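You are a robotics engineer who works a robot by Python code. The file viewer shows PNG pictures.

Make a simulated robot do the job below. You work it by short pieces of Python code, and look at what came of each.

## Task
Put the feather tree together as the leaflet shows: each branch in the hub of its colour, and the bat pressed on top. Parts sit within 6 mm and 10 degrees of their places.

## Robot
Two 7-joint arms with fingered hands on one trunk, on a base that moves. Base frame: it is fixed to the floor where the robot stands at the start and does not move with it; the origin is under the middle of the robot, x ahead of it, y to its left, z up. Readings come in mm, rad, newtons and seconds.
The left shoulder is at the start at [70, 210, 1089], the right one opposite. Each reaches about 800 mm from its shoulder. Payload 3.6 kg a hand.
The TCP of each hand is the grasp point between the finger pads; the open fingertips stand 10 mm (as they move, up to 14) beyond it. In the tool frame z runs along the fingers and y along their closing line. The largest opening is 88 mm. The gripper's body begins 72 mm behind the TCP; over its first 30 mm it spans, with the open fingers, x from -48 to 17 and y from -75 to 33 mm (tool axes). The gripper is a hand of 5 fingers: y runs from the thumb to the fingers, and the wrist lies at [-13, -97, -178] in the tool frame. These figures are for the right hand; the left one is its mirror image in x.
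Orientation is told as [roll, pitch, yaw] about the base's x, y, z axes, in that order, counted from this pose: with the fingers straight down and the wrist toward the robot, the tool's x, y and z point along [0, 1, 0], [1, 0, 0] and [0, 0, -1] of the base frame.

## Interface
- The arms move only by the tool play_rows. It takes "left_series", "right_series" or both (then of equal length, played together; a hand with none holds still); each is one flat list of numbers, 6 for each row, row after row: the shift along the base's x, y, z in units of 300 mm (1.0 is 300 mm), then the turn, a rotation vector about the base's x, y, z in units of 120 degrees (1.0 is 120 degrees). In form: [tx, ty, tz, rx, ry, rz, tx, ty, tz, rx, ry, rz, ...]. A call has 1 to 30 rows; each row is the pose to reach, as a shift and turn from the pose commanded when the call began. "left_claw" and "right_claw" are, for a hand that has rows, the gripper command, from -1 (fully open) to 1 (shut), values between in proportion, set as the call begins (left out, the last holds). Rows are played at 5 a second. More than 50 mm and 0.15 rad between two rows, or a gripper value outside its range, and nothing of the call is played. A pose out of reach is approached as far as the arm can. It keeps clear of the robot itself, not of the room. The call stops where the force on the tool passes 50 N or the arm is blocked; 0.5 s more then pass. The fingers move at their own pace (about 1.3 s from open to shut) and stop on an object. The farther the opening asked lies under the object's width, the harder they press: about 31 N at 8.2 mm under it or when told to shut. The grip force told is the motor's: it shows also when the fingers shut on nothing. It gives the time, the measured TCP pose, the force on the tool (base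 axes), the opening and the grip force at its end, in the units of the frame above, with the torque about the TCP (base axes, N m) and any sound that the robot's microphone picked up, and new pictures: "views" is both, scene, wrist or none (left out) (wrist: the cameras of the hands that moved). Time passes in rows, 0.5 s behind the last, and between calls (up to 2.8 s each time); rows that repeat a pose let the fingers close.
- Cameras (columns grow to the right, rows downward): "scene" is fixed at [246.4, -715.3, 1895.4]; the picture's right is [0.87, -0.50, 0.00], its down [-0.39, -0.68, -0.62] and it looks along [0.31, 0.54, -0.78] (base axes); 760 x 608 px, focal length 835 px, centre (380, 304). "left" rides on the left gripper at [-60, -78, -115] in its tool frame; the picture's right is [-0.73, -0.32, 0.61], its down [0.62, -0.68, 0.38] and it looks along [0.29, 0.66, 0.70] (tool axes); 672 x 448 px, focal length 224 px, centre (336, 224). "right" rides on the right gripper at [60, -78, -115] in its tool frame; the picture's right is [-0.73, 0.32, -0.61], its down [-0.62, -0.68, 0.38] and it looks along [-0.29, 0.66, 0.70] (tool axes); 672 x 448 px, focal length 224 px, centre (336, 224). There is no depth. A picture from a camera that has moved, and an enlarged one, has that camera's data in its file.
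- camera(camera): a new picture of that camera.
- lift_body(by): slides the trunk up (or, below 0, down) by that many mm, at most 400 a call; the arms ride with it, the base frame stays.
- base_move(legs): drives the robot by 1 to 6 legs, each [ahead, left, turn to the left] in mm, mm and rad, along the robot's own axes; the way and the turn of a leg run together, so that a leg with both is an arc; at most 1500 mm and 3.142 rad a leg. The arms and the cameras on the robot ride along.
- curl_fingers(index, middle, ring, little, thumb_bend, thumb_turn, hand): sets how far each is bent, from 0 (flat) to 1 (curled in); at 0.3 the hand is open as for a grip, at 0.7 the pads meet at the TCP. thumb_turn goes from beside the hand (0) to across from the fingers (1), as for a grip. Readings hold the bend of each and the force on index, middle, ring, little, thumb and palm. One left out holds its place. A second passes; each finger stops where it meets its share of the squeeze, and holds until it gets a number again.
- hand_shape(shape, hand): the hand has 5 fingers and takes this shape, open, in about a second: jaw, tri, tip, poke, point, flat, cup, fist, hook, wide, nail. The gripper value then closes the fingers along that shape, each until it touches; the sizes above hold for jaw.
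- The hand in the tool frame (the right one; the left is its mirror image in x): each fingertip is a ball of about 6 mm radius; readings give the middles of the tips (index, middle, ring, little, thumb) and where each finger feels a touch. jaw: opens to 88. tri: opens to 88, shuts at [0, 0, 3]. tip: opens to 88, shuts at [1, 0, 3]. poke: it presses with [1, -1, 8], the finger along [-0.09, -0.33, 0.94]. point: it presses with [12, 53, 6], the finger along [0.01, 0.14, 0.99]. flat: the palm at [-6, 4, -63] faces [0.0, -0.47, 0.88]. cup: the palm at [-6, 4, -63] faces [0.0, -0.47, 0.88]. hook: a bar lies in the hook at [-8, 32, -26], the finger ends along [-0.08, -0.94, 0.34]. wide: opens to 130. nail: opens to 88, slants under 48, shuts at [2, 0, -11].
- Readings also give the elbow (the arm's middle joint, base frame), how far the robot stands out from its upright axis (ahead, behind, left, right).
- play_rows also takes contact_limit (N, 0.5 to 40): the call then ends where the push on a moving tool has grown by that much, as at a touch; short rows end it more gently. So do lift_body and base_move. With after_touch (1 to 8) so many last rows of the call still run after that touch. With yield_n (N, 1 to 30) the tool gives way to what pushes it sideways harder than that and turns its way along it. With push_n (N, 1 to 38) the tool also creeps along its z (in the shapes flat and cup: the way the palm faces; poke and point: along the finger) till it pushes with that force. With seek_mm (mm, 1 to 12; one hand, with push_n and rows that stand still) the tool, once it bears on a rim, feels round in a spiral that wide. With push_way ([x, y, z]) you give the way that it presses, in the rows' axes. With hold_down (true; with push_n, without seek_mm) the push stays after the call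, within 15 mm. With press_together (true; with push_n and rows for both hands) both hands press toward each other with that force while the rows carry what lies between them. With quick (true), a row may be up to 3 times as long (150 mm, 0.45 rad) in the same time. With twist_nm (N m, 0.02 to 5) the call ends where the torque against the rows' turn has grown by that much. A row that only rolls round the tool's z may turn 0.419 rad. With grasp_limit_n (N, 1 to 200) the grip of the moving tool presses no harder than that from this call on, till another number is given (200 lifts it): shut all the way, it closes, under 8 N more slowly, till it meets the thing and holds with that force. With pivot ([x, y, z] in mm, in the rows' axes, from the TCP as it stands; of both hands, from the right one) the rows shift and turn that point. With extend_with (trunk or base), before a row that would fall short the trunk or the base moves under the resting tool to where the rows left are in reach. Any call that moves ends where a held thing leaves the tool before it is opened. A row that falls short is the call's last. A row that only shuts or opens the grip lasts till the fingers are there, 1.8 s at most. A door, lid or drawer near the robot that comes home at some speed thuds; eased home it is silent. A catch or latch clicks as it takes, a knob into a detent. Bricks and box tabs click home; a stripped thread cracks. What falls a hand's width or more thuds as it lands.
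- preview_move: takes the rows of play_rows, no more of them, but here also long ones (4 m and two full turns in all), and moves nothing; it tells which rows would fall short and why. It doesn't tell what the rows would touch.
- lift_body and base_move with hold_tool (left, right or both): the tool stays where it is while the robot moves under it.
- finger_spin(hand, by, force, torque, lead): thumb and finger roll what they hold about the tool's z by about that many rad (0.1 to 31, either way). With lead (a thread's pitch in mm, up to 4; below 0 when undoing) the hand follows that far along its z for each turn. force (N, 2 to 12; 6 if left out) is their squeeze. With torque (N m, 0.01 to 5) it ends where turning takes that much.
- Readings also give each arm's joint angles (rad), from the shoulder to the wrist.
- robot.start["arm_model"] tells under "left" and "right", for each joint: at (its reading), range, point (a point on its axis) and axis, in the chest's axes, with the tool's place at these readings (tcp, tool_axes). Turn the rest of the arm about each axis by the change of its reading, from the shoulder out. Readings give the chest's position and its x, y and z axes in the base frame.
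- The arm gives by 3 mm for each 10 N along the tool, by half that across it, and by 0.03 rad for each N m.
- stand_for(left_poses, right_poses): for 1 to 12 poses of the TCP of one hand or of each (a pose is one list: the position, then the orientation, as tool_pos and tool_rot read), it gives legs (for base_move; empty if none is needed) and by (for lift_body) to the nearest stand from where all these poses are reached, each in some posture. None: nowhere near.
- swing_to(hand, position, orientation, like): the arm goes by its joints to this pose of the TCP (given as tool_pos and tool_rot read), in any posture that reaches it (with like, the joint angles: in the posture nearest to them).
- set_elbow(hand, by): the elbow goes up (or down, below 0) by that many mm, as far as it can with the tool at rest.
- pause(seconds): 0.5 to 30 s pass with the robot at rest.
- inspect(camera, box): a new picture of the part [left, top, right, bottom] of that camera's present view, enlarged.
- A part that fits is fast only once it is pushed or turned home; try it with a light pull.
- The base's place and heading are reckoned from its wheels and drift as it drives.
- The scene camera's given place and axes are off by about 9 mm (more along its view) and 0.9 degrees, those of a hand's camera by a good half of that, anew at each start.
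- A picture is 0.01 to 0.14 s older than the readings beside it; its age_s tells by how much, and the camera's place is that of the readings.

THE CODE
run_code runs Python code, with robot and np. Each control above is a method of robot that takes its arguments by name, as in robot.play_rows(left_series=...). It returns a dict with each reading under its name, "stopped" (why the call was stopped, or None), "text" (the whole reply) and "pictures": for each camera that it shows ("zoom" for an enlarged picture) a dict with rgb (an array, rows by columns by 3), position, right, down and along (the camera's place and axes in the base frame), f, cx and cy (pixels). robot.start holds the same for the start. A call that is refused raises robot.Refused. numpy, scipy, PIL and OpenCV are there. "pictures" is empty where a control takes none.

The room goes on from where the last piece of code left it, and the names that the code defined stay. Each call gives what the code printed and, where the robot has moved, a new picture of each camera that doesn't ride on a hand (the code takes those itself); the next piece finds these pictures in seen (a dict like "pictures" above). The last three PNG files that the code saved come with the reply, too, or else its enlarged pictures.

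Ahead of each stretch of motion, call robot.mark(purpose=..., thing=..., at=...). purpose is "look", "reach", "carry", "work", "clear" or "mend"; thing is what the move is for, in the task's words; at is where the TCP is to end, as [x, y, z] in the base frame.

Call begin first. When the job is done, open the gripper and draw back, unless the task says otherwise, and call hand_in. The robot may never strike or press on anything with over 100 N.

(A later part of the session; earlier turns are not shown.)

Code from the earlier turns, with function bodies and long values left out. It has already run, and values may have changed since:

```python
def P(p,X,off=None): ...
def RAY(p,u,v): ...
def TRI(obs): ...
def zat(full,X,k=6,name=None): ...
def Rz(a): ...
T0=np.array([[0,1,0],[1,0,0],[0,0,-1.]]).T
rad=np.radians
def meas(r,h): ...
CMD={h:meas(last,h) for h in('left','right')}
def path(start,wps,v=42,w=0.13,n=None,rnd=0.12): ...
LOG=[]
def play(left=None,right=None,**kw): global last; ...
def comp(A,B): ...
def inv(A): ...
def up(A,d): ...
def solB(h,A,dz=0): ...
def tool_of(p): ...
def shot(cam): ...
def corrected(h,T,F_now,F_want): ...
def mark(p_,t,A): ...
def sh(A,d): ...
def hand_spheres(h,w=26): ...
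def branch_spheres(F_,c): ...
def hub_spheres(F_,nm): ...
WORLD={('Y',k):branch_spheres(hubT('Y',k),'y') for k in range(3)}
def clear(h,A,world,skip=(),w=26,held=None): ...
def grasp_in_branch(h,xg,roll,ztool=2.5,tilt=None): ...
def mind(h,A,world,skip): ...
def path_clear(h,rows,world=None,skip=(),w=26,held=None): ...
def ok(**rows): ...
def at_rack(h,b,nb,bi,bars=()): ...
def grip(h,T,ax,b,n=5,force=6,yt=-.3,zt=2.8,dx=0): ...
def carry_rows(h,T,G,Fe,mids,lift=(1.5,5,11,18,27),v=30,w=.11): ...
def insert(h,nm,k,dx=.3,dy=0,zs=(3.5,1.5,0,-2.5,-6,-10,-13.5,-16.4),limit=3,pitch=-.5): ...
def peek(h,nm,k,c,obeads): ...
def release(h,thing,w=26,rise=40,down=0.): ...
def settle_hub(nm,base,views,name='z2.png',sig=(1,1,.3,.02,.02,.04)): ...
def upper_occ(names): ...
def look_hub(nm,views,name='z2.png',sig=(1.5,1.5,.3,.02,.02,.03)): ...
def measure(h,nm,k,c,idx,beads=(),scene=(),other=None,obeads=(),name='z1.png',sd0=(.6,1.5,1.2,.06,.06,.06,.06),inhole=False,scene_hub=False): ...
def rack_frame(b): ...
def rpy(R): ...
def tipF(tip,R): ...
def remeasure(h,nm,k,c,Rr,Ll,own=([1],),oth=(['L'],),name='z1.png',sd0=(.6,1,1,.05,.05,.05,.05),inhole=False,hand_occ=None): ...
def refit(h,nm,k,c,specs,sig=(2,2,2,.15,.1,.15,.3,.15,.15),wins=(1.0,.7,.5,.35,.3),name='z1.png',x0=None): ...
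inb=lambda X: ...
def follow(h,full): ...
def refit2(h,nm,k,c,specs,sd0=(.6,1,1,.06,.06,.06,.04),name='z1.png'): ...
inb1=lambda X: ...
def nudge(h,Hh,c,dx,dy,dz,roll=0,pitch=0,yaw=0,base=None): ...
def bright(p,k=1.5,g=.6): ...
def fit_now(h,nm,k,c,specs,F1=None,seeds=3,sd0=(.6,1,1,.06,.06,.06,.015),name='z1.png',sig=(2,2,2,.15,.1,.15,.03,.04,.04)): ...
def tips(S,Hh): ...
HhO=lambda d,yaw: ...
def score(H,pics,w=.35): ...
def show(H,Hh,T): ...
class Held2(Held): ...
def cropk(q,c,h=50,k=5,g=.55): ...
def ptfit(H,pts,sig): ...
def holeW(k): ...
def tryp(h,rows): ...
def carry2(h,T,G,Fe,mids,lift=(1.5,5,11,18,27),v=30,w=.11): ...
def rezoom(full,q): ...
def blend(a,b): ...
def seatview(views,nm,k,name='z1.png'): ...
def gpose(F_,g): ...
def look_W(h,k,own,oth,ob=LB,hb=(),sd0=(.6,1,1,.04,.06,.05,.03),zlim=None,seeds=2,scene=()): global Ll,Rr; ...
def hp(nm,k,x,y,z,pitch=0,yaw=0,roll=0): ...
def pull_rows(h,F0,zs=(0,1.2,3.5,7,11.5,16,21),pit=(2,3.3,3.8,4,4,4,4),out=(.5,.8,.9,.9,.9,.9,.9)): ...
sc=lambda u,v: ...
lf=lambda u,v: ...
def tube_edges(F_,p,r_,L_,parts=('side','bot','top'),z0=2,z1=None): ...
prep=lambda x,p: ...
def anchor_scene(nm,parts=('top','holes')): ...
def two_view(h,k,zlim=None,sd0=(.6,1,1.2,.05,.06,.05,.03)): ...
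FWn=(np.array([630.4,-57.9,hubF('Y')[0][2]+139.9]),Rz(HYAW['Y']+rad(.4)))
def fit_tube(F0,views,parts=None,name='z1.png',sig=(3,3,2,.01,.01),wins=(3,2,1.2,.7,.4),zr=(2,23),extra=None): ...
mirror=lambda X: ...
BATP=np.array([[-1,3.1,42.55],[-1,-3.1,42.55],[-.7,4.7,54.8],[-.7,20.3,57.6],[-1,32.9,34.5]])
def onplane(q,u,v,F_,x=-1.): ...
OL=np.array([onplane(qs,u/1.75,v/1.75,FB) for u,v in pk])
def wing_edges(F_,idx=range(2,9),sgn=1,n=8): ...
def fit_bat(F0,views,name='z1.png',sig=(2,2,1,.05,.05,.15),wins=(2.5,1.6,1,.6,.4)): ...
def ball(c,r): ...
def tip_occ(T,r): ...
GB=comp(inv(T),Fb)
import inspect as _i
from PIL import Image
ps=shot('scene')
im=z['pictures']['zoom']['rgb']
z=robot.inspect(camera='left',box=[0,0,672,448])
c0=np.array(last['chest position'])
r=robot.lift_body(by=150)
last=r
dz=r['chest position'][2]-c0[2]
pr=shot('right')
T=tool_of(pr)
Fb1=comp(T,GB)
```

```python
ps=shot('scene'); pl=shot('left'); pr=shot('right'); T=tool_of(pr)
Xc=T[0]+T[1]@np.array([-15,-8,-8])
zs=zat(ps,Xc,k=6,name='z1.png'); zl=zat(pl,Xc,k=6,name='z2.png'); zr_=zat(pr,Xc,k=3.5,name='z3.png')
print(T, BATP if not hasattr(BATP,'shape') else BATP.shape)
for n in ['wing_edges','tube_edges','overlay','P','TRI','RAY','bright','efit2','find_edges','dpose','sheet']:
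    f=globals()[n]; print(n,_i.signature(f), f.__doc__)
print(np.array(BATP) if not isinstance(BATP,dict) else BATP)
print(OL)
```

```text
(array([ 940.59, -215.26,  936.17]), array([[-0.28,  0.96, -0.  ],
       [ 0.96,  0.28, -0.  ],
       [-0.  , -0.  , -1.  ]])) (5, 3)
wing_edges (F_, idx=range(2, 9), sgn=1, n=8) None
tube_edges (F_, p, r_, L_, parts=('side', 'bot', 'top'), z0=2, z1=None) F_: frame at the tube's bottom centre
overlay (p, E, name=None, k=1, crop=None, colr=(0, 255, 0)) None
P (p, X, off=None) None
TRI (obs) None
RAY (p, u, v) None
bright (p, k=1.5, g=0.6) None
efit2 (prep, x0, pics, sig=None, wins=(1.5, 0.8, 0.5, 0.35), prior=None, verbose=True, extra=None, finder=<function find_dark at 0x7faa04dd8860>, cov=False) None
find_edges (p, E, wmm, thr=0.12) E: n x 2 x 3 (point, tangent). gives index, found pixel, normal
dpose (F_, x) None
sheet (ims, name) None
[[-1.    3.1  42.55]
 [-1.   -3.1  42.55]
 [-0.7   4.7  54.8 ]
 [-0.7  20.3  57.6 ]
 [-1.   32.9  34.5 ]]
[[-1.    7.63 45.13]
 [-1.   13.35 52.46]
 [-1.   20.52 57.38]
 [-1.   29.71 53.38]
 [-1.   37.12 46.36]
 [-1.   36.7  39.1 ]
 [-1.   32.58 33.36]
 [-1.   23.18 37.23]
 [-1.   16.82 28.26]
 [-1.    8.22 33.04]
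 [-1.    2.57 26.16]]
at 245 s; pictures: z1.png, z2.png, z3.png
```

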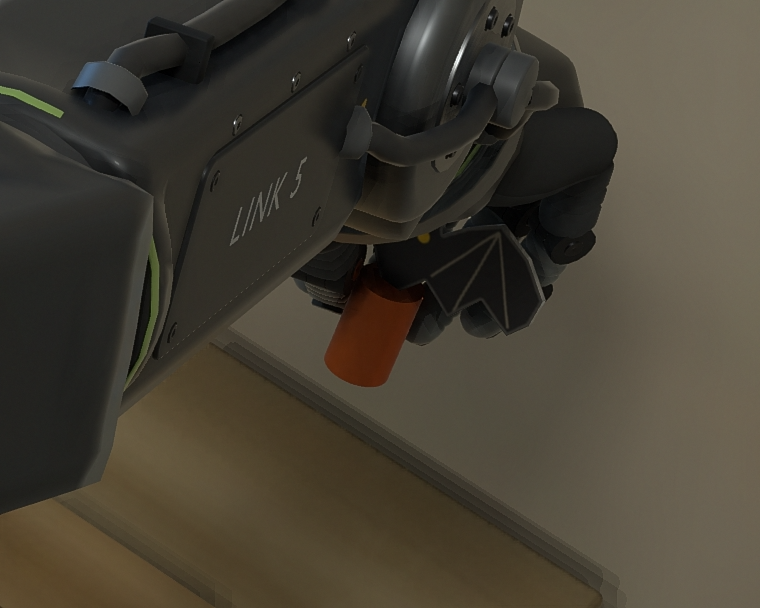

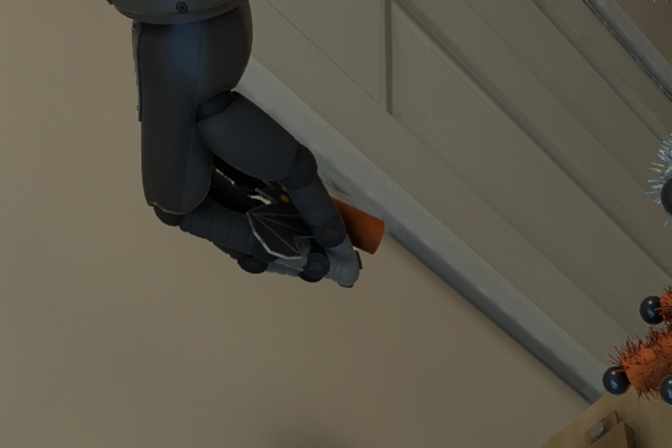

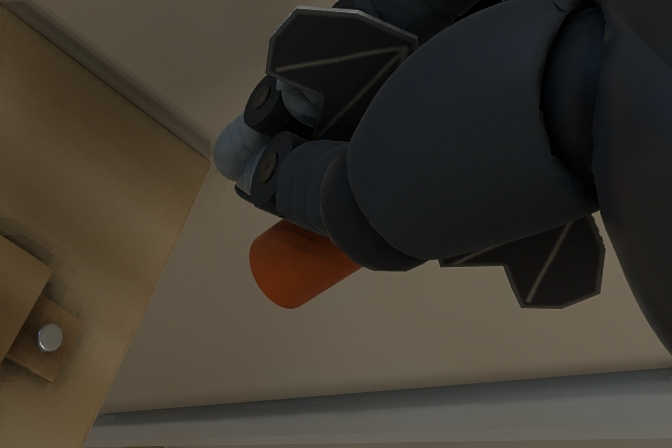

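```python
from scipy.optimize import least_squares
from scipy.spatial.transform import Rotation as Rot
O_=np.array(OL); m=np.array([1,-1,1.])
obs=[(zs,O_[2]*m,(503,226)),(zs,O_[3]*m,(528,257)),(zs,O_[4]*m,(545,298)),(zs,O_[5]*m,(533,322)),(zs,O_[6]*m,(508,335)),(zs,O_[7]*m,(483,299)),(zs,O_[8]*m,(447,316)),(zs,O_[9]*m,(429,277)),(zs,np.array([-1,-3.1,42.55]),(424,238)),(zs,np.zeros(3),(356,368)),
 (zr_,O_[2],(417,38)),(zr_,O_[3],(353,13)),(zr_,O_[4],(298,11)),(zr_,O_[5],(269,38)),(zr_,O_[6],(267,73)),(zr_,O_[7],(321,94)),(zr_,O_[8],(314,138)),
 (zr_,O_[6]*m,(523,307)),(zr_,O_[5]*m,(566,306)),(zr_,O_[4]*m,(601,293)),(zr_,O_[7]*m,(506,266)),(zr_,O_[8]*m,(440,265)),(zr_,np.zeros(3),(277,273)),
 (zl,O_[2],(247,213)),(zl,O_[4],(273,257)),(zl,O_[6],(307,256)),(zl,np.array([-1,3.1,42.55]),(286,198)),(zl,np.array([-1,-3.1,42.55]),(271,186)),(zl,np.zeros(3),(378,237))]
def res(x,obs=obs):
    R=Rot.from_rotvec(x[3:6]).as_matrix()@Fb1[1]; t=Fb1[0]+x[:3]; out=[]
    for p,X,uv in obs:
        Xw=t+R@X; d=np.linalg.norm(Xw-p['position'])
        e=(np.array(P(p,Xw)).ravel()-uv)*d/p['f']
        if p is zs: e=e+x[6:8]
        if p is zl: e=e+x[8:10]
        out+=list(e)
    return np.r_[out,x[6:10]/5]
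s=least_squares(res,np.zeros(10),loss='soft_l1',f_scale=.7)
print(s.x[:3],np.degrees(s.x[3:6]),s.x[6:]); print(s.fun.reshape(-1,2).round(1).tolist())
Fb2=(Fb1[0]+s.x[:3],Rot.from_rotvec(s.x[3:6]).as_matrix()@Fb1[1])
GB2=comp(inv(T),Fb2); print(Fb2,GB2)
for k in ('index','ring','thumb'): pass
for nm,t in zip(('index','middle','ring','little','thumb'),last['right_touch']):
    if t is not None and len(np.atleast_1d(t))==3: print(nm,'touch in bat frame',GB2[1].T@(np.array(t)-GB2[0]))
for nm,t in zip(('index','middle','ring','little','thumb'),last['right_fingertips']): print(nm,'tip in bat frame',GB2[1].T@(np.array(t)-GB2[0]))
```

```text
[ -8.26 -18.14   9.93] [-8.15 13.42 -8.14] [ 0.04  0.54  0.17 -0.92]
[[0.2, -0.4], [0.2, 0.6], [-0.4, 0.6], [-0.5, 0.5], [0.1, -0.3], [-0.0, -0.0], [0.4, -0.4], [-0.4, 0.4], [0.0, -0.7], [0.2, -0.1], [-0.5, -0.2], [0.5, 0.1], [-0.5, -0.3], [0.0, -0.2], [-0.2, -0.1], [-0.3, 0.3], [-0.3, 1.5], [0.4, -0.0], [-0.1, 0.3], [-0.1, -0.3], [-0.1, -0.2], [0.7, 0.0], [0.9, -0.1], [0.6, -0.1], [-0.3, -2.5], [-1.8, 0.2], [-0.4, 0.4], [7.4, 1.4], [0.1, -0.5], [0.0, 0.1], [0.0, -0.2]]
(array([ 932.04, -235.52,  927.31]), array([[ 0.95, -0.14,  0.27],
       [ 0.1 ,  0.99,  0.14],
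       [-0.29, -0.1 ,  0.95]])) (array([-17.07, -13.86,   8.87]), array([[-0.17,  0.98,  0.05],
       [ 0.94,  0.15,  0.3 ],
       [ 0.28,  0.1 , -0.95]]))
index touch in bat frame [ 0.39 21.54 29.78]
ring touch in bat frame [ 7.75 -2.43 12.1 ]
thumb touch in bat frame [ 0.55 13.73 26.36]
index tip in bat frame [ 7.1  22.48 11.74]
middle tip in bat frame [11.72  9.74 12.07]
ring tip in bat frame [12.32 -4.5  12.4 ]
little tip in bat frame [ 14.84 -17.79  23.37]
thumb tip in bat frame [ 7.16 17.77 12.51]
at 245 s; pictures: none, as the robot has not moved
```

```python
Xp=np.array([940.1,-216.4,772])
a=zat(pr,Xp,k=6,name='z1.png'); b=zat(ps,Xp,k=6,name='z2.png')
Xt=FWn[0]+np.array([0,0,15])
c=zat(pl,Xt,k=6,name='z3.png')
print(P(a,Xp),P(b,Xp),P(c,Xt))
for p,X in ((a,Xp),(b,Xp),(c,Xt)): print(np.linalg.norm(X-p['position'])/p['f'],'mm/px',p['position'])
def crop(p,X,hw=70,k=5):
    u,v=np.array(P(p,X)).ravel(); im=Image.fromarray(p['rgb']).crop((int(u-hw),int(v-hw),int(u+hw),int(v+hw))).resize((2*hw*k,2*hw*k),Image.BICUBIC)
    a=np.array(im).astype(float); a=(a-a.min())/(a.max()-a.min()); return Image.fromarray((255*a**0.8).astype(np.uint8))
crop(a,Xp).save('z1.png'); crop(b,Xp).save('z2.png')
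```

```text
[337.14 222.23] [378.36 303.54] [335.32 224.36]
0.22122025619744218 mm/px [ 849.9 -179.3 1050.9]
0.2835003603422086 mm/px [ 246.4 -715.3 1895.4]
0.2571397420929553 mm/px [ 511.3  235.9 1155.2]
at 245 s; pictures: z3.png, z1.png, z2.png
```

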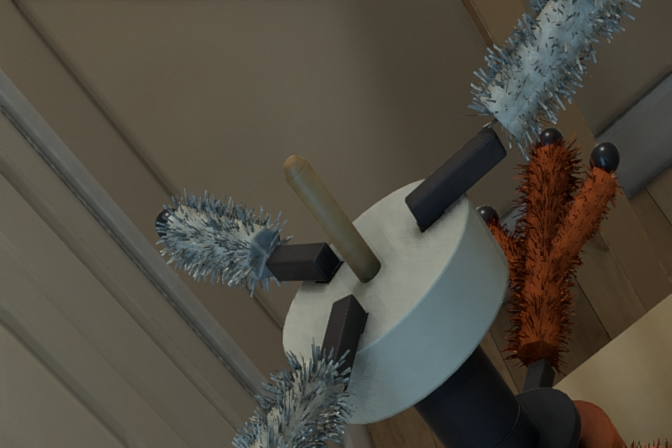

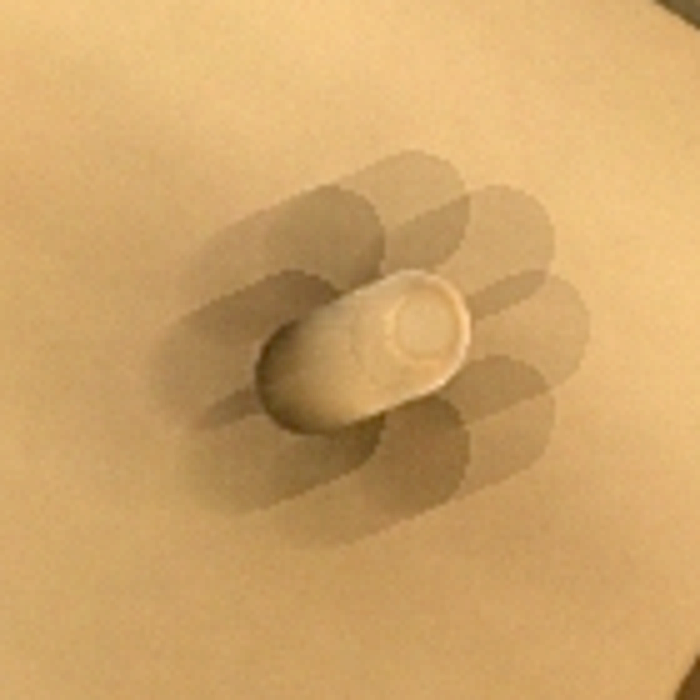

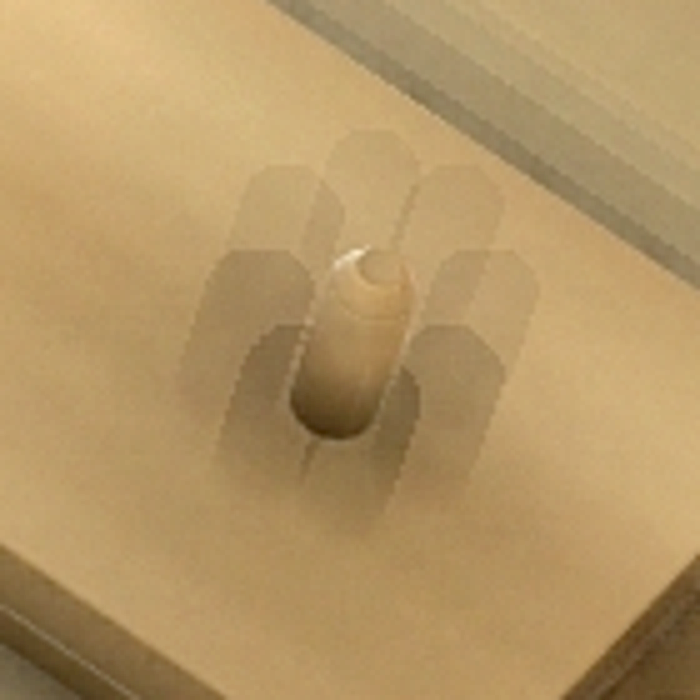

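```python
obs2=[o for i,o in enumerate(obs) if i not in (27,24,25,16)]
s=least_squares(lambda x:res(x,obs2),np.zeros(10),loss='soft_l1',f_scale=.5)
print(s.x[:3],np.degrees(s.x[3:6]),s.x[6:], np.abs(s.fun).mean())
Fb2=(Fb1[0]+s.x[:3],Rot.from_rotvec(s.x[3:6]).as_matrix()@Fb1[1])
GB2=comp(inv(T),Fb2); print(GB2[0],GB2[1].round(3))
# stand pin: tip in right cam and scene cam
def un(p,X,u,v,hw=70,k=5):
    u0,v0=np.array(P(p,X)).ravel(); return int(u0-hw)+u/k, int(v0-hw)+v/k
ta=un(a,Xp,424,322); tb=un(b,Xp,376,265); ba=un(a,Xp,316,376); bb=un(b,Xp,334,400)
print('tip',TRI([(a,*ta),(b,*tb)]) if True else 0)
print('base',TRI([(a,*ba),(b,*bb)]))
for p,uv in ((a,ba),(b,bb)):
    d=RAY(p,*uv); d=d[1] if isinstance(d,tuple) else d
    o=np.array(p['position']); print(o+d*(767-o[2])/d[2])
print(meas('right',last) if False else '', last['right_tool_pos'], T[0], CMD['right'][0])
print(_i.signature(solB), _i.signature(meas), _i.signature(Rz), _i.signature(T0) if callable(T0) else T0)
```

```text
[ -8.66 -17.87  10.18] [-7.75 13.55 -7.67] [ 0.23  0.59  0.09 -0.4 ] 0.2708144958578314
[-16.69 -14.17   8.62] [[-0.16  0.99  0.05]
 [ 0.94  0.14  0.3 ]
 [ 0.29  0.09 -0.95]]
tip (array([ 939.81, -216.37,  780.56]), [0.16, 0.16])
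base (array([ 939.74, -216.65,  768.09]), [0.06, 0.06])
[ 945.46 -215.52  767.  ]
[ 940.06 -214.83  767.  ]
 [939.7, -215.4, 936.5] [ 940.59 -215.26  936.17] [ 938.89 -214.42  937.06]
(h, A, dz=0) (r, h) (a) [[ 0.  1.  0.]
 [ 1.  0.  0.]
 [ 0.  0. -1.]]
at 245 s; pictures: none, as the robot has not moved
```

```python
PS=np.array([939.8,-216.4,767.])
Fw=(PS+[0,0,13.5+6],Rz(rad(17)))
A=corrected('right',T,Fb2,Fw); print(A[0],np.degrees(rpy(A[1])) if callable(rpy) else '')
print('check',comp(comp(comp(A,inv(CMD['right'])),T),GB2))
for d in (110,125,135):
    for nm,B in (('hover',A),('down',up(A,-19)),('grip',(PS+[0,0,39],Rz(rad(17))@T0))):
        print(d,nm,tryp('right',path(CMD['right'],[up(B,d)])))
print(clear('right',A,WORLD))
```

```text
[ 940.84 -196.32  800.64] [ 168.34 -993.54 1455.21]
check (array([ 940.09, -215.98,  786.9 ]), array([[ 0.96, -0.29, -0.  ],
       [ 0.29,  0.96,  0.  ],
       [ 0.  ,  0.  ,  1.  ]]))
110 hover every row is in reach
110 down every row is in reach
110 grip every row is in reach
125 hover every row is in reach
125 down every row is in reach
125 grip every row is in reach
135 hover every row is in reach
135 down every row is in reach
135 grip every row is in reach
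(71.0, ('Y', 1), 20)
at 245 s; pictures: scene
```

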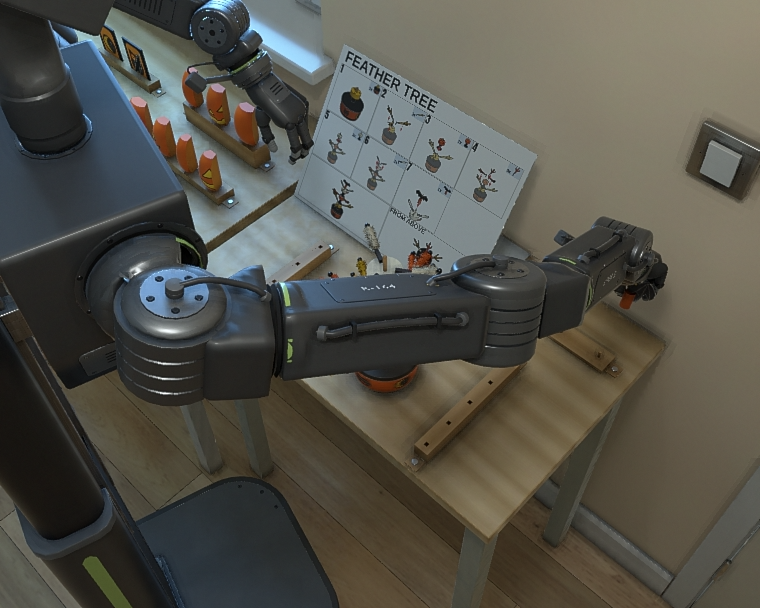

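```python
mark('mend','bat',up(A,-19))
r=robot.lift_body(by=-120); last=r; LOG.append(r)
for h in ('left','right'): CMD[h]=up(CMD[h],-120)
for k in ('right_tool_pos','right_tool_rot','right_finger forces','right_touch','right_bend','right_force','chest position','stopped'): print(k,r[k])
pr=shot('right'); T=tool_of(pr); pl=shot('left')
Fb3=comp(T,GB2)
def bat_pts(F,n=6):
    E=[]
    for sg in (1,-1):
        Q=O_*np.array([1,sg,1.])
        for i in range(len(Q)-1):
            for t in np.linspace(0,1,n,endpoint=False): E.append(Q[i]*(1-t)+Q[i+1]*t)
    for z_ in (0,26):
        for t in np.linspace(0,2*np.pi,36,endpoint=False): E.append([8*np.cos(t),8*np.sin(t),z_])
    return F[0]+np.array(E)@F[1].T
from PIL import ImageDraw
def dots(p,X,name=None,col=(0,255,0),g=0.7):
    im=Image.fromarray((255*(p['rgb']/255.)**g).astype(np.uint8)); d=ImageDraw.Draw(im)
    for x in X:
        u,v=np.array(P(p,x)).ravel(); d.ellipse([u-1,v-1,u+1,v+1],fill=col)
    if name: im.save(name)
    return im
pinS=np.array([[2.5*np.cos(t),2.5*np.sin(t),z_] for z_ in (0,10) for t in np.linspace(0,2*np.pi,12,endpoint=False)]+[[0,0,13.5]])+PS
za=zat(pr,Fb3[0]+[0,5,10],k=3.2); zb=zat(pl,Fb3[0]+[0,5,0],k=6)
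dots(za,np.r_[bat_pts(Fb3),pinS],'z1.png'); dots(zb,np.r_[bat_pts(Fb3,2),pinS[-1:]],'z2.png')
```

```text
right_tool_pos [940.0, -215.2, 816.9]
right_tool_rot [0.0, 0.001, 0.283]
right_finger forces [3.0, 0.0, 1.5, 0.0, 3.7, 0.0]
right_touch [[6.1, -0.7, -16.8], None, [-19.6, -1.7, -0.6], None, [-2.7, -3.4, -16.4]]
right_bend [0.71, 0.71, 0.72, 0.71, 0.73, 1.0]
right_force [0.4, 0.3, -0.3]
chest position [236.6, -48.2, 1192.6]
stopped None
at 247 s; pictures: scene, z1.png, z2.png
```

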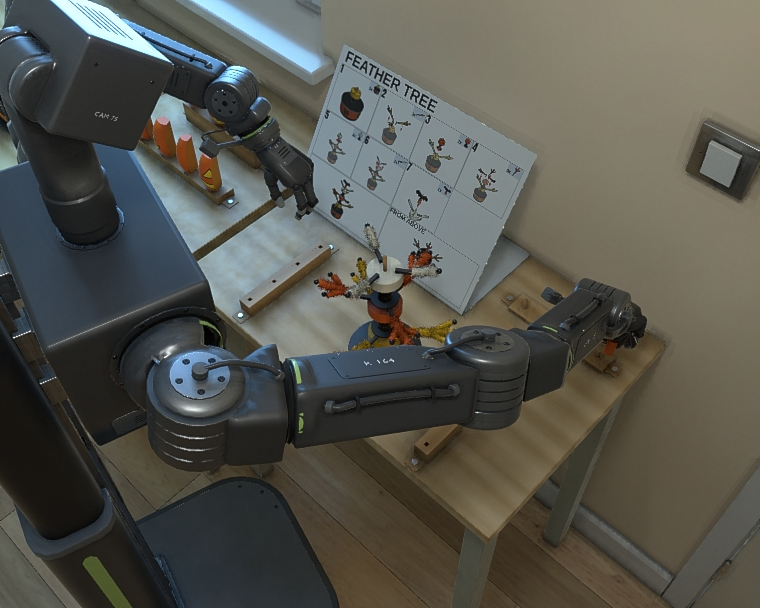

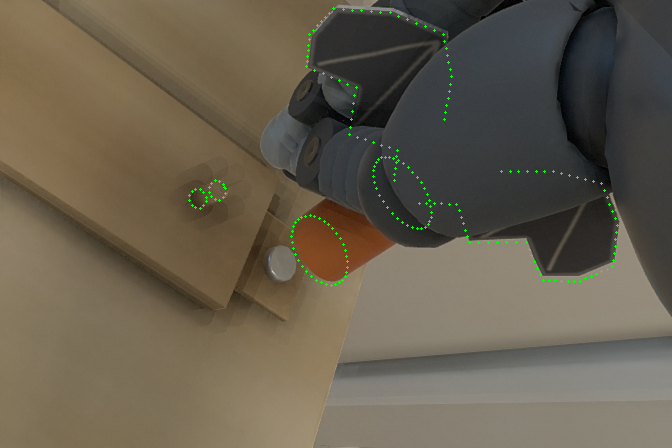

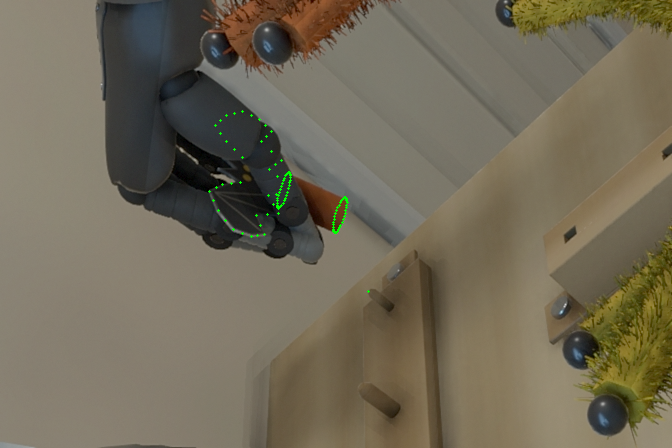

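```python
Fw=(PS+[0,0,13.5+5],Rz(rad(17)))
A=corrected('right',T,Fb3,Fw)
rows=path(CMD['right'],[A],v=14,w=0.07); print(len(rows))
if ok(right=rows): r=play(right=rows)
for k in ('right_tool_pos','right_tool_rot','right_finger forces','right_touch','right_force','stopped'): print(k,last[k])
pr=shot('right'); T=tool_of(pr); pl=shot('left'); ps=shot('scene')
Fb3=comp(T,GB2); print(Fb3)
za=zat(pr,Fb3[0]+[0,2,10],k=3.2); zb=zat(pl,Fb3[0]+[0,0,5],k=6); zc=zat(ps,Fb3[0]+[0,0,10],k=6)
dots(za,np.r_[bat_pts(Fb3),pinS],'z1.png'); Image.fromarray(zb['rgb']).crop((216,144,456,304)).resize((960,640),Image.BICUBIC).save('z2.png'); dots(zc,np.r_[bat_pts(Fb3,2),pinS[-1:]],'z3.png')
```

```text
7
every row is in reach
right_tool_pos [940.0, -215.2, 816.9]
right_tool_rot [0.0, 0.001, 0.283]
right_finger forces [3.0, 0.0, 1.5, 0.0, 3.7, 0.0]
right_touch [[6.1, -0.7, -16.8], None, [-19.6, -1.7, -0.6], None, [-2.7, -3.4, -16.4]]
right_force [0.4, 0.3, -0.3]
stopped None
(array([ 931.51, -235.22,  808.09]), array([[ 0.95, -0.14,  0.27],
       [ 0.11,  0.99,  0.13],
       [-0.29, -0.09,  0.95]]))
at 247 s; pictures: scene, z1.png, z2.png, z3.png
```

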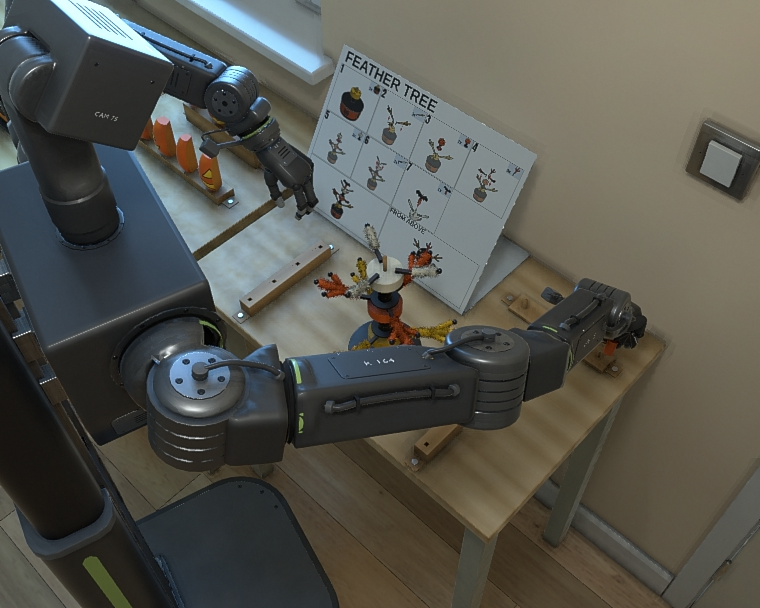

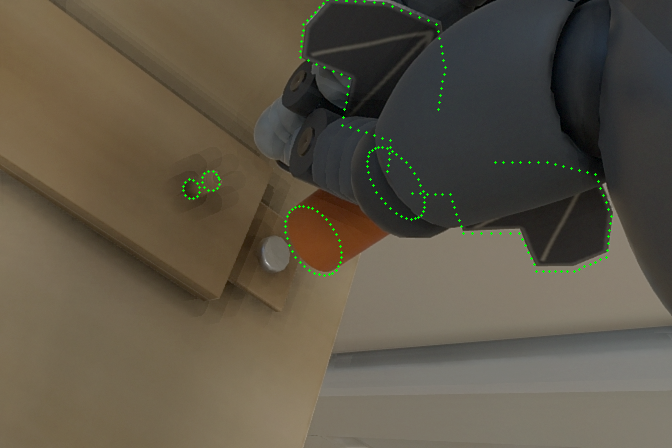

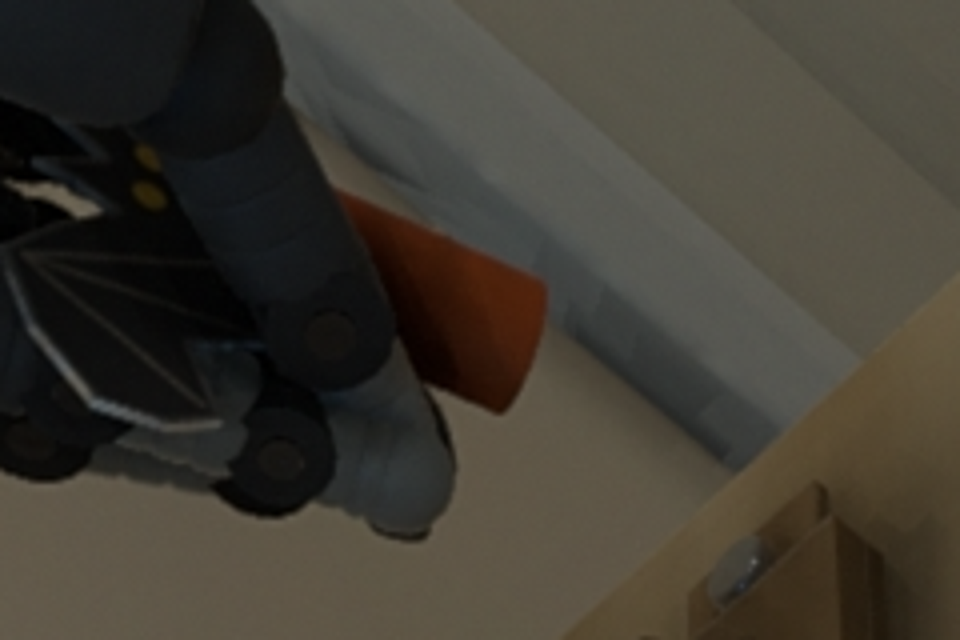

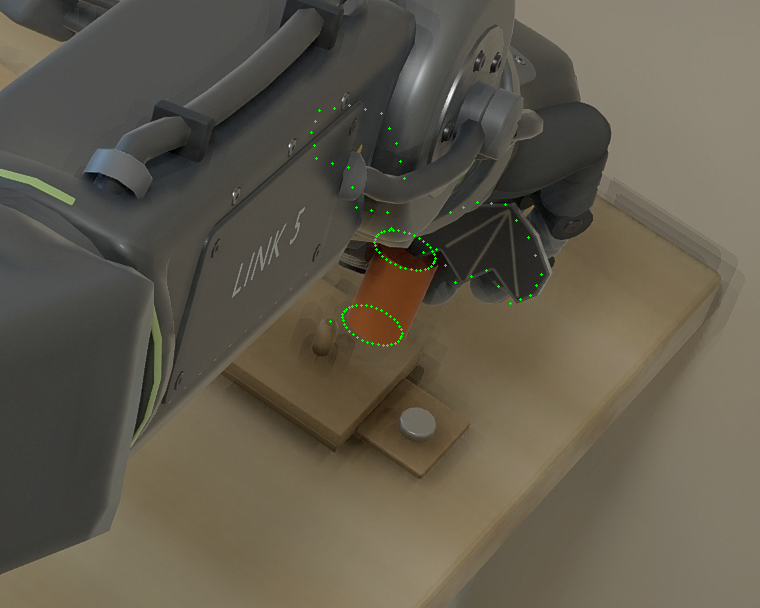

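```python
ok(right=rows); r=play(right=rows)
for k in ('right_tool_pos','right_tool_rot','right_finger forces','right_touch','right_force','stopped'): print(k,last[k])
pr=shot('right'); T=tool_of(pr); pl=shot('left'); ps=shot('scene')
Fb3=comp(T,GB2); print(Fb3)
za=zat(pr,Fb3[0]+[0,2,10],k=3.2); zb=zat(pl,Fb3[0]+[0,0,5],k=6); zc=zat(ps,Fb3[0]+[0,0,10],k=6)
dots(za,np.r_[bat_pts(Fb3),pinS],'z1.png'); Image.fromarray(zb['rgb']).crop((216,144,456,304)).resize((960,640),Image.BICUBIC).save('z2.png'); dots(zc,np.r_[bat_pts(Fb3,2),pinS[-1:]],'z3.png')
```

```text
every row is in reach
right rows 7 miss [ 2.73 -1.55 -0.02] [-0.04  0.01 -0.2 ] F [-0.4, 0.9, 0.1] T [-0.01, 0.03, -0.01] w 0.0 14.8 q [1.148, 0.422, -1.653, 0.798, 1.794, -0.182, -0.311]
t 248.8 stopped None chest z 1192.8 ["right joints allow a turn about the tool's z of: [0.0, 0.0]"]
right_tool_pos [943.7, -197.9, 799.1]
right_tool_rot [0.051, -0.303, 0.44]
right_finger forces [4.7, 0.1, 1.6, 0.0, 6.3, 0.0]
right_touch [[5.8, -0.2, -18.5], None, [-21.8, -3.3, -1.8], None, [-1.6, -4.9, -15.4]]
right_force [-0.4, 0.9, 0.1]
stopped None
(array([ 940.3 , -217.11,  785.3 ]), array([[ 0.96, -0.29, -0.  ],
       [ 0.29,  0.96,  0.  ],
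       [ 0.  , -0.  ,  1.  ]]))
at 249 s; pictures: scene, z1.png, z2.png, z3.png
```

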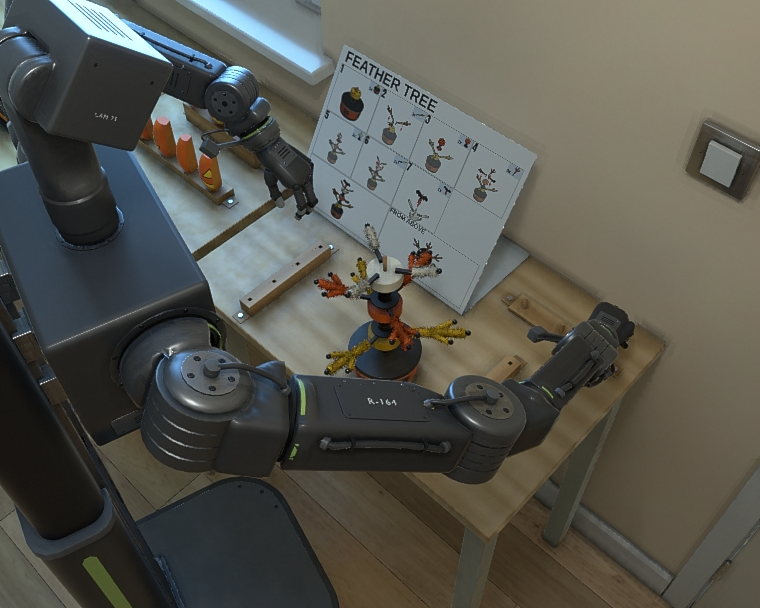

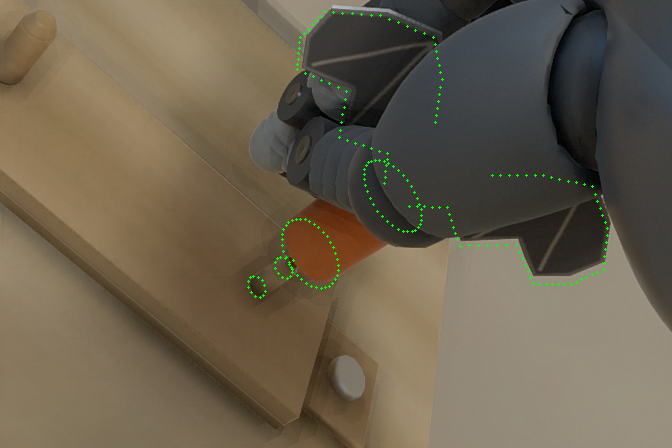

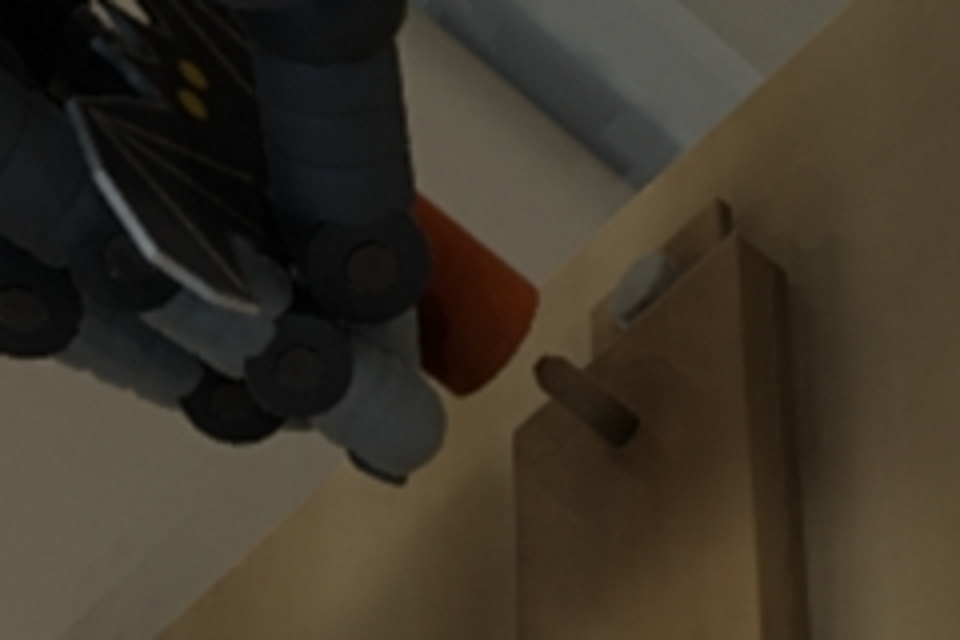

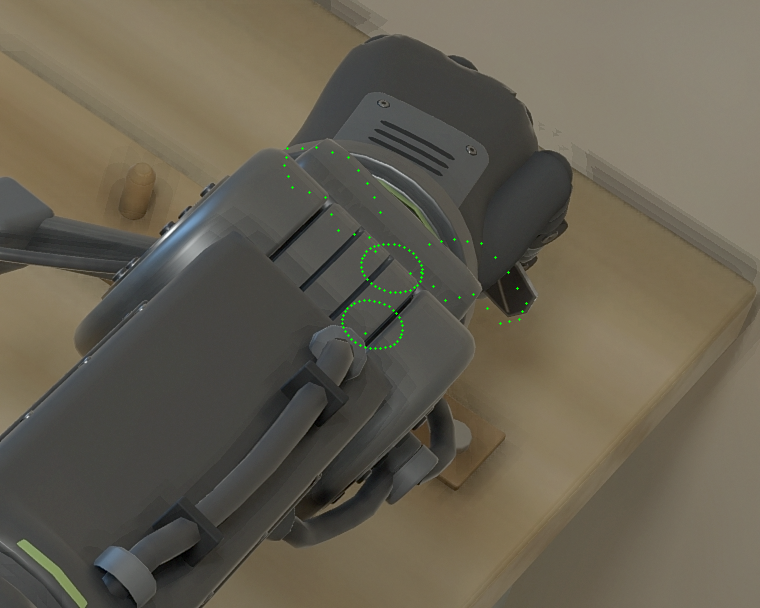

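```python
from scipy.ndimage import map_coordinates, gaussian_filter
def PP(p,X): return np.array([np.array(P(p,x)).ravel() for x in np.atleast_2d(X)])
def campos(p):
    o=RAY(p,p['cx'],p['cy']); return np.array(o[0]) if isinstance(o,tuple) else np.array(p['position'])
print(RAY(za,300,200), za['position'])
za=zat(pr,Fb3[0]+[0,0,0],k=6); zb=zat(pl,Fb3[0]+[0,0,0],k=6); zw=zat(pr,Fb3[0]+[0,2,14],k=3.0)
def big(p,c,hw,hh,k,g=0.7,grid=10):
    u,v=int(c[0]),int(c[1]); im=Image.fromarray((255*(p['rgb']/255.)**g).astype(np.uint8)).crop((u-hw,v-hh,u+hw,v+hh)).resize((2*hw*k,2*hh*k),Image.BICUBIC)
    return im,(u-hw,v-hh,k)
i1,o1=big(za,PP(za,Fb3[0])[0],160,120,3); i1.save('z1.png')
i2,o2=big(zb,PP(zb,Fb3[0]+[0,0,12])[0],130,90,4,g=0.55); i2.save('z2.png')
i3,o3=big(zw,(440,160),230,160,2); i3.save('z3.png'); print(o1,o2,o3)
```

```text
(array([ 814.39, -197.66,  889.85]), array([ 0.79, -0.06, -0.61])) [ 820.2 -195.4  887.2]
(176, 103, 3) (186, 117, 4) (210, 0, 2)
at 249 s; pictures: z1.png, z2.png, z3.png
```

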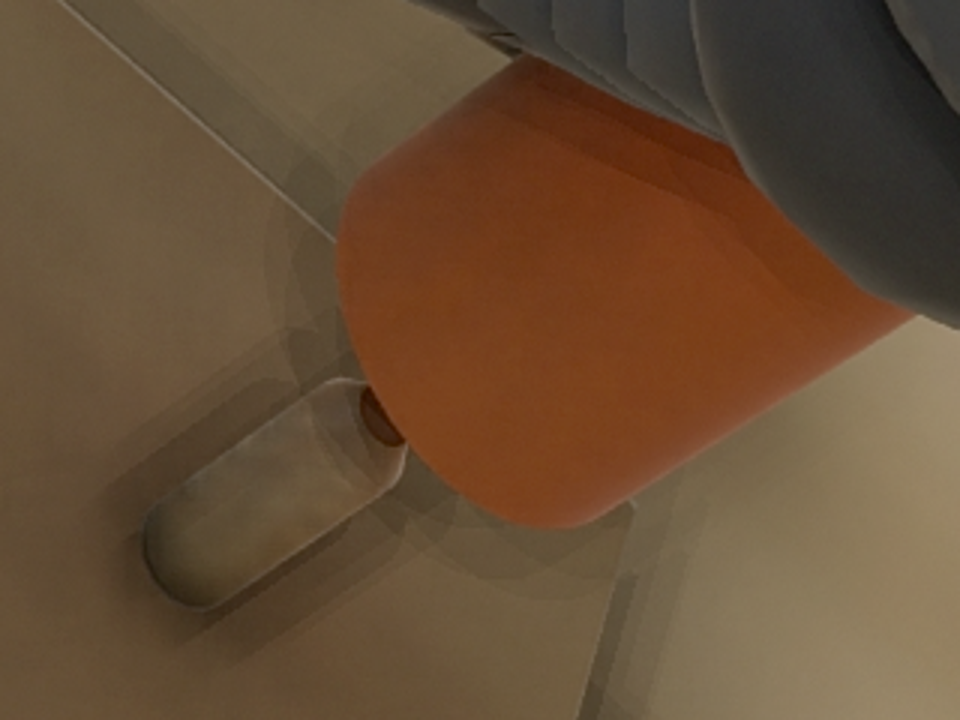

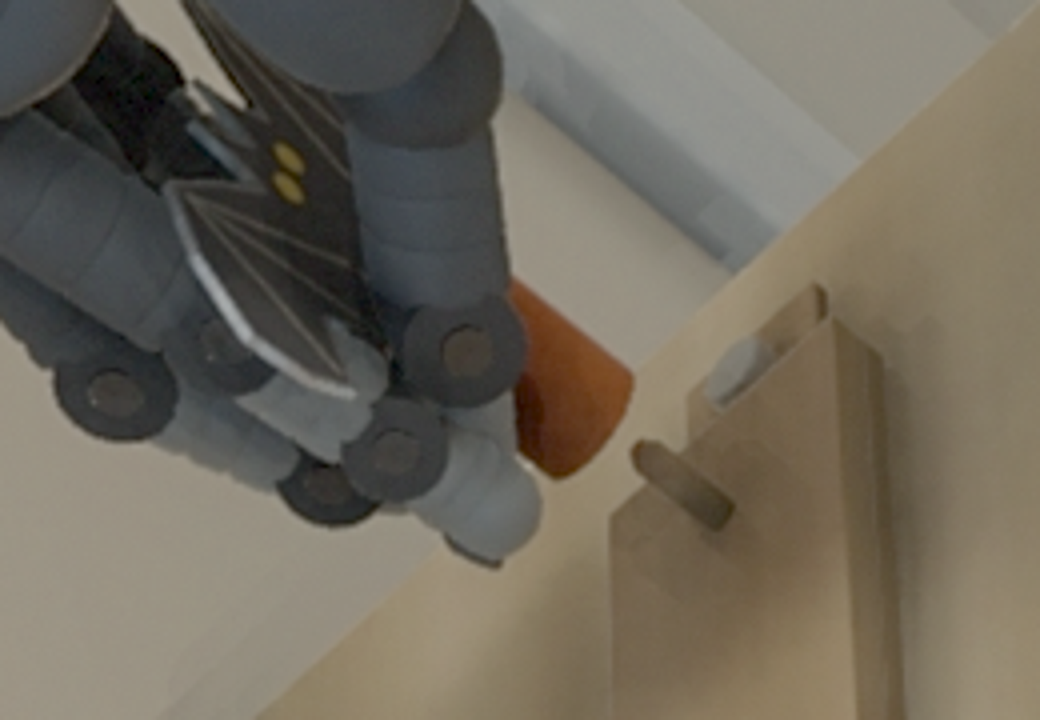

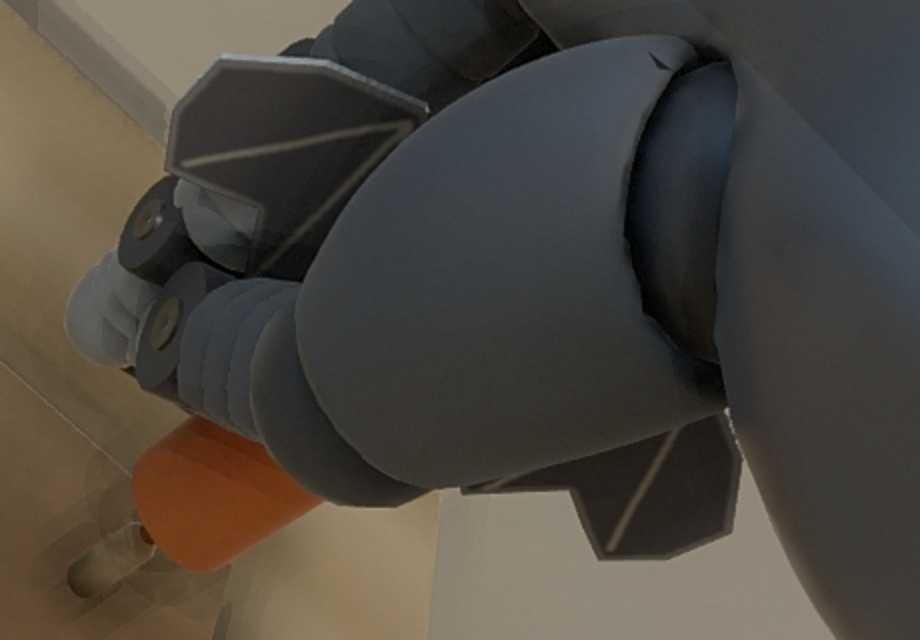

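```python
def uv(o,u,v): return (o[0]+u/o[2],o[1]+v/o[2])
def side_res(p,q,c,ax,r_,off=0):
    o,d=RAY(p,*q); o=o+off; n=np.cross(d,ax); n/=np.linalg.norm(n); return abs((c-o)@n)-r_
def rim_res(p,q,c,ax,r_,off=0):
    o,d=RAY(p,*q); o=o+off
    e1=np.cross(ax,[1,0,0]); e1/=np.linalg.norm(e1); e2=np.cross(ax,e1)
    t=np.linspace(0,2*np.pi,720); C=c+r_*(np.outer(np.cos(t),e1)+np.outer(np.sin(t),e2))
    w=C-o; dist=np.linalg.norm(w-np.outer(w@d,d),axis=1).min()
    h=o+d*((c-o)@ax)/(d@ax); return dist*np.sign(np.linalg.norm(h-c)-r_)
def pt_res(p,q,X,off=0):
    o,d=RAY(p,*q); w=X-(o+off); e=w-(w@d)*d; return [e@np.array(p['right']),e@np.array(p['down'])]
Z=np.array([0,0,1.])
def fitB(F0,items,PS0,rp=2.5,hp=13.5):
    def f(x):
        R=Rot.from_rotvec(x[3:6]).as_matrix()@F0[1]; t=F0[0]+x[:3]; c=PS0+x[6:9]; out=[]
        for kind,p,q,X in items:
            off=x[9:12] if p['cam']=='left' else (x[12:15] if p['cam']=='scene' else 0)
            if kind=='ts': out.append(2*side_res(p,q,t,R[:,2],8,off))
            if kind=='tb': out.append(2*rim_res(p,q,t,R[:,2],8,off))
            if kind=='ps': out.append(2*side_res(p,q,c,Z,rp,off))
            if kind=='pb': out.append(2*rim_res(p,q,c,Z,rp,off))
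            if kind=='pp': out+=list(1.5*np.array(pt_res(p,q,c+X,off)))
            if kind=='bp': out+=pt_res(p,q,t+R@X,off)
        return np.r_[out,x[6:9]/[6,6,2],x[9:15]/5]
    s=least_squares(f,np.zeros(15),loss='soft_l1',f_scale=.5,diff_step=None,x_scale=[1,1,1,.02,.02,.02]+[1]*9)
    F=(F0[0]+s.x[:3],Rot.from_rotvec(s.x[3:6]).as_matrix()@F0[1]); c=PS0+s.x[6:9]
    C=np.linalg.inv(s.jac.T@s.jac)*0.3**2; D=np.zeros((3,15)); D[:,:3]=np.eye(3); D[:,6:9]=-np.eye(3)
    print('bat',F[0],'axis',F[1][:,2].round(3),'yaw',np.degrees(np.arctan2(F[1][1,0],F[1][0,0])).round(1),'pin',c,'rel',F[0]-c,'sd',np.sqrt(np.diag(D@C@D.T)),'cam offs',s.x[9:15]); print(s.fun.round(1))
    return F,c
it=[('ts',za,uv(o1,*q),0) for q in [(500,72),(440,118),(380,163),(640,493),(740,428),(840,365),(905,322)]]
it+=[('tb',za,uv(o1,*q),0) for q in [(342,225),(337,275),(352,345),(380,400),(430,470),(480,510),(530,527),(570,526)]]
it+=[('ps',za,uv(o1,*q),0) for q in [(200,475),(280,415),(260,576),(350,513)]]+[('pb',za,uv(o1,*q),0) for q in [(143,545),(160,587),(200,608)]]+[('pp',za,uv(o1,383,416),np.array([0,0,13.5]))]
it+=[('ts',zb,uv(o2,*q),0) for q in [(520,283),(580,330),(622,365),(535,460)]]+[('tb',zb,uv(o2,*q),0) for q in [(632,390),(617,430),(587,465)]]
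it+=[('pp',zb,uv(o2,640,452),np.array([0,0,13.5])),('pp',zb,uv(o2,720,515),np.zeros(3))]
it+=[('bp',zb,uv(o2,*q),X) for q,X in [((180,188),O_[2]),((250,337),O_[4]),((352,386),O_[6]),((289,187),np.array([-1,3.1,42.55])),((289,157),np.array([-1,-3.1,42.55]))]]
it+=[('bp',zw,uv(o3,*q),O_[i]) for q,i in [((424,113),2),((325,72),3),((218,67),4),((172,118),5),((168,170),6),((260,207),7),((247,277),8)]]
it+=[('bp',zw,uv(o3,*q),O_[i]*m) for q,i in [((462,492),8),((570,490),7),((600,557),6),((668,559),5),((730,533),4),((740,463),3)]]
Fb4,PS4=fitB(Fb3,it,PS)
```

```text
bat [ 941.85 -216.67  785.48] axis [ 0.01 -0.01  1.  ] yaw 19.0 pin [ 940.47 -216.69  766.66] rel [ 1.39  0.02 18.82] sd [0.35 0.12 0.31] cam offs [-0.38  1.13 -0.99  0.    0.    0.  ]
[-0.  -0.2 -0.3  0.  -0.1 -0.1 -0.2 -0.1  0.2  0.2  0.1  0.3  0.3  0.  -0.2 -0.5 -0.3 -0.3 -0.4 -0.3 -0.2 -0.4  0.7 -0.4 -0.5 -0.2 -0.3 -2.  -0.2  0.2 -0.1
 -1.4 -0.5  0.1  0.7 -0.8 -0.3  0.5 -0.1  0.4  0.4 -0.1  0.3 -0.   0.3  0.  -0.2  0.  -0.   0.1 -0.3  0.1 -0.7 -0.2  0.1 -0.2  0.3 -0.4  2.   0.3  0.  -0.1
  0.1 -0.1  0.3 -0.1  0.1 -0.3  0.1 -0.2 -0.3  0.1 -0.  -0.2 -0.1  0.2 -0.2  0.   0.   0. ]
at 249 s; pictures: none, as the robot has not moved
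```

```python
A0=sh(CMD['right'],[-1.2,0,0]) if False else (CMD['right'][0]+np.array([-1.2,0,0]),CMD['right'][1])
rows=[up(A0,-d) for d in (1.5,3.5,5,6.5,8,10,12.5,15,17)]
r=play(right=rows,contact_limit=2)
for k in ('right_finger forces','right_touch','right_force','stopped'): print(k,last[k])
pr=shot('right'); T=tool_of(pr); pl=shot('left')
za=zat(pr,PS4+[0,2,14],k=3.0,name='z1.png'); zb=zat(pl,PS4+[0,0,10],k=6)
i2,o2=big(zb,PP(zb,PS4+[0,0,20])[0],130,90,4,g=0.55); i2.save('z2.png')
```

```text
right rows 9 miss [ 2.43 -1.95 -0.02] [ 0.08  0.   -0.17] F [0.9, -0.1, -0.3] T [0.01, 0.0, 0.03] w 0.0 15.6 q [1.072, 0.386, -1.52, 0.721, 1.847, -0.209, -0.487]
t 251.3 stopped None chest z 1192.8 ["right joints allow a turn about the tool's z of: [0.0, 0.0]"]
right_finger forces [5.6, 0.0, 2.6, 0.0, 8.0, 0.1]
right_touch [[6.9, 0.6, -18.0], None, [-19.8, -2.8, -1.1], None, [-0.9, -1.9, -16.0]]
right_force [0.9, -0.1, -0.3]
stopped None
at 251 s; pictures: scene, z1.png, z2.png
```

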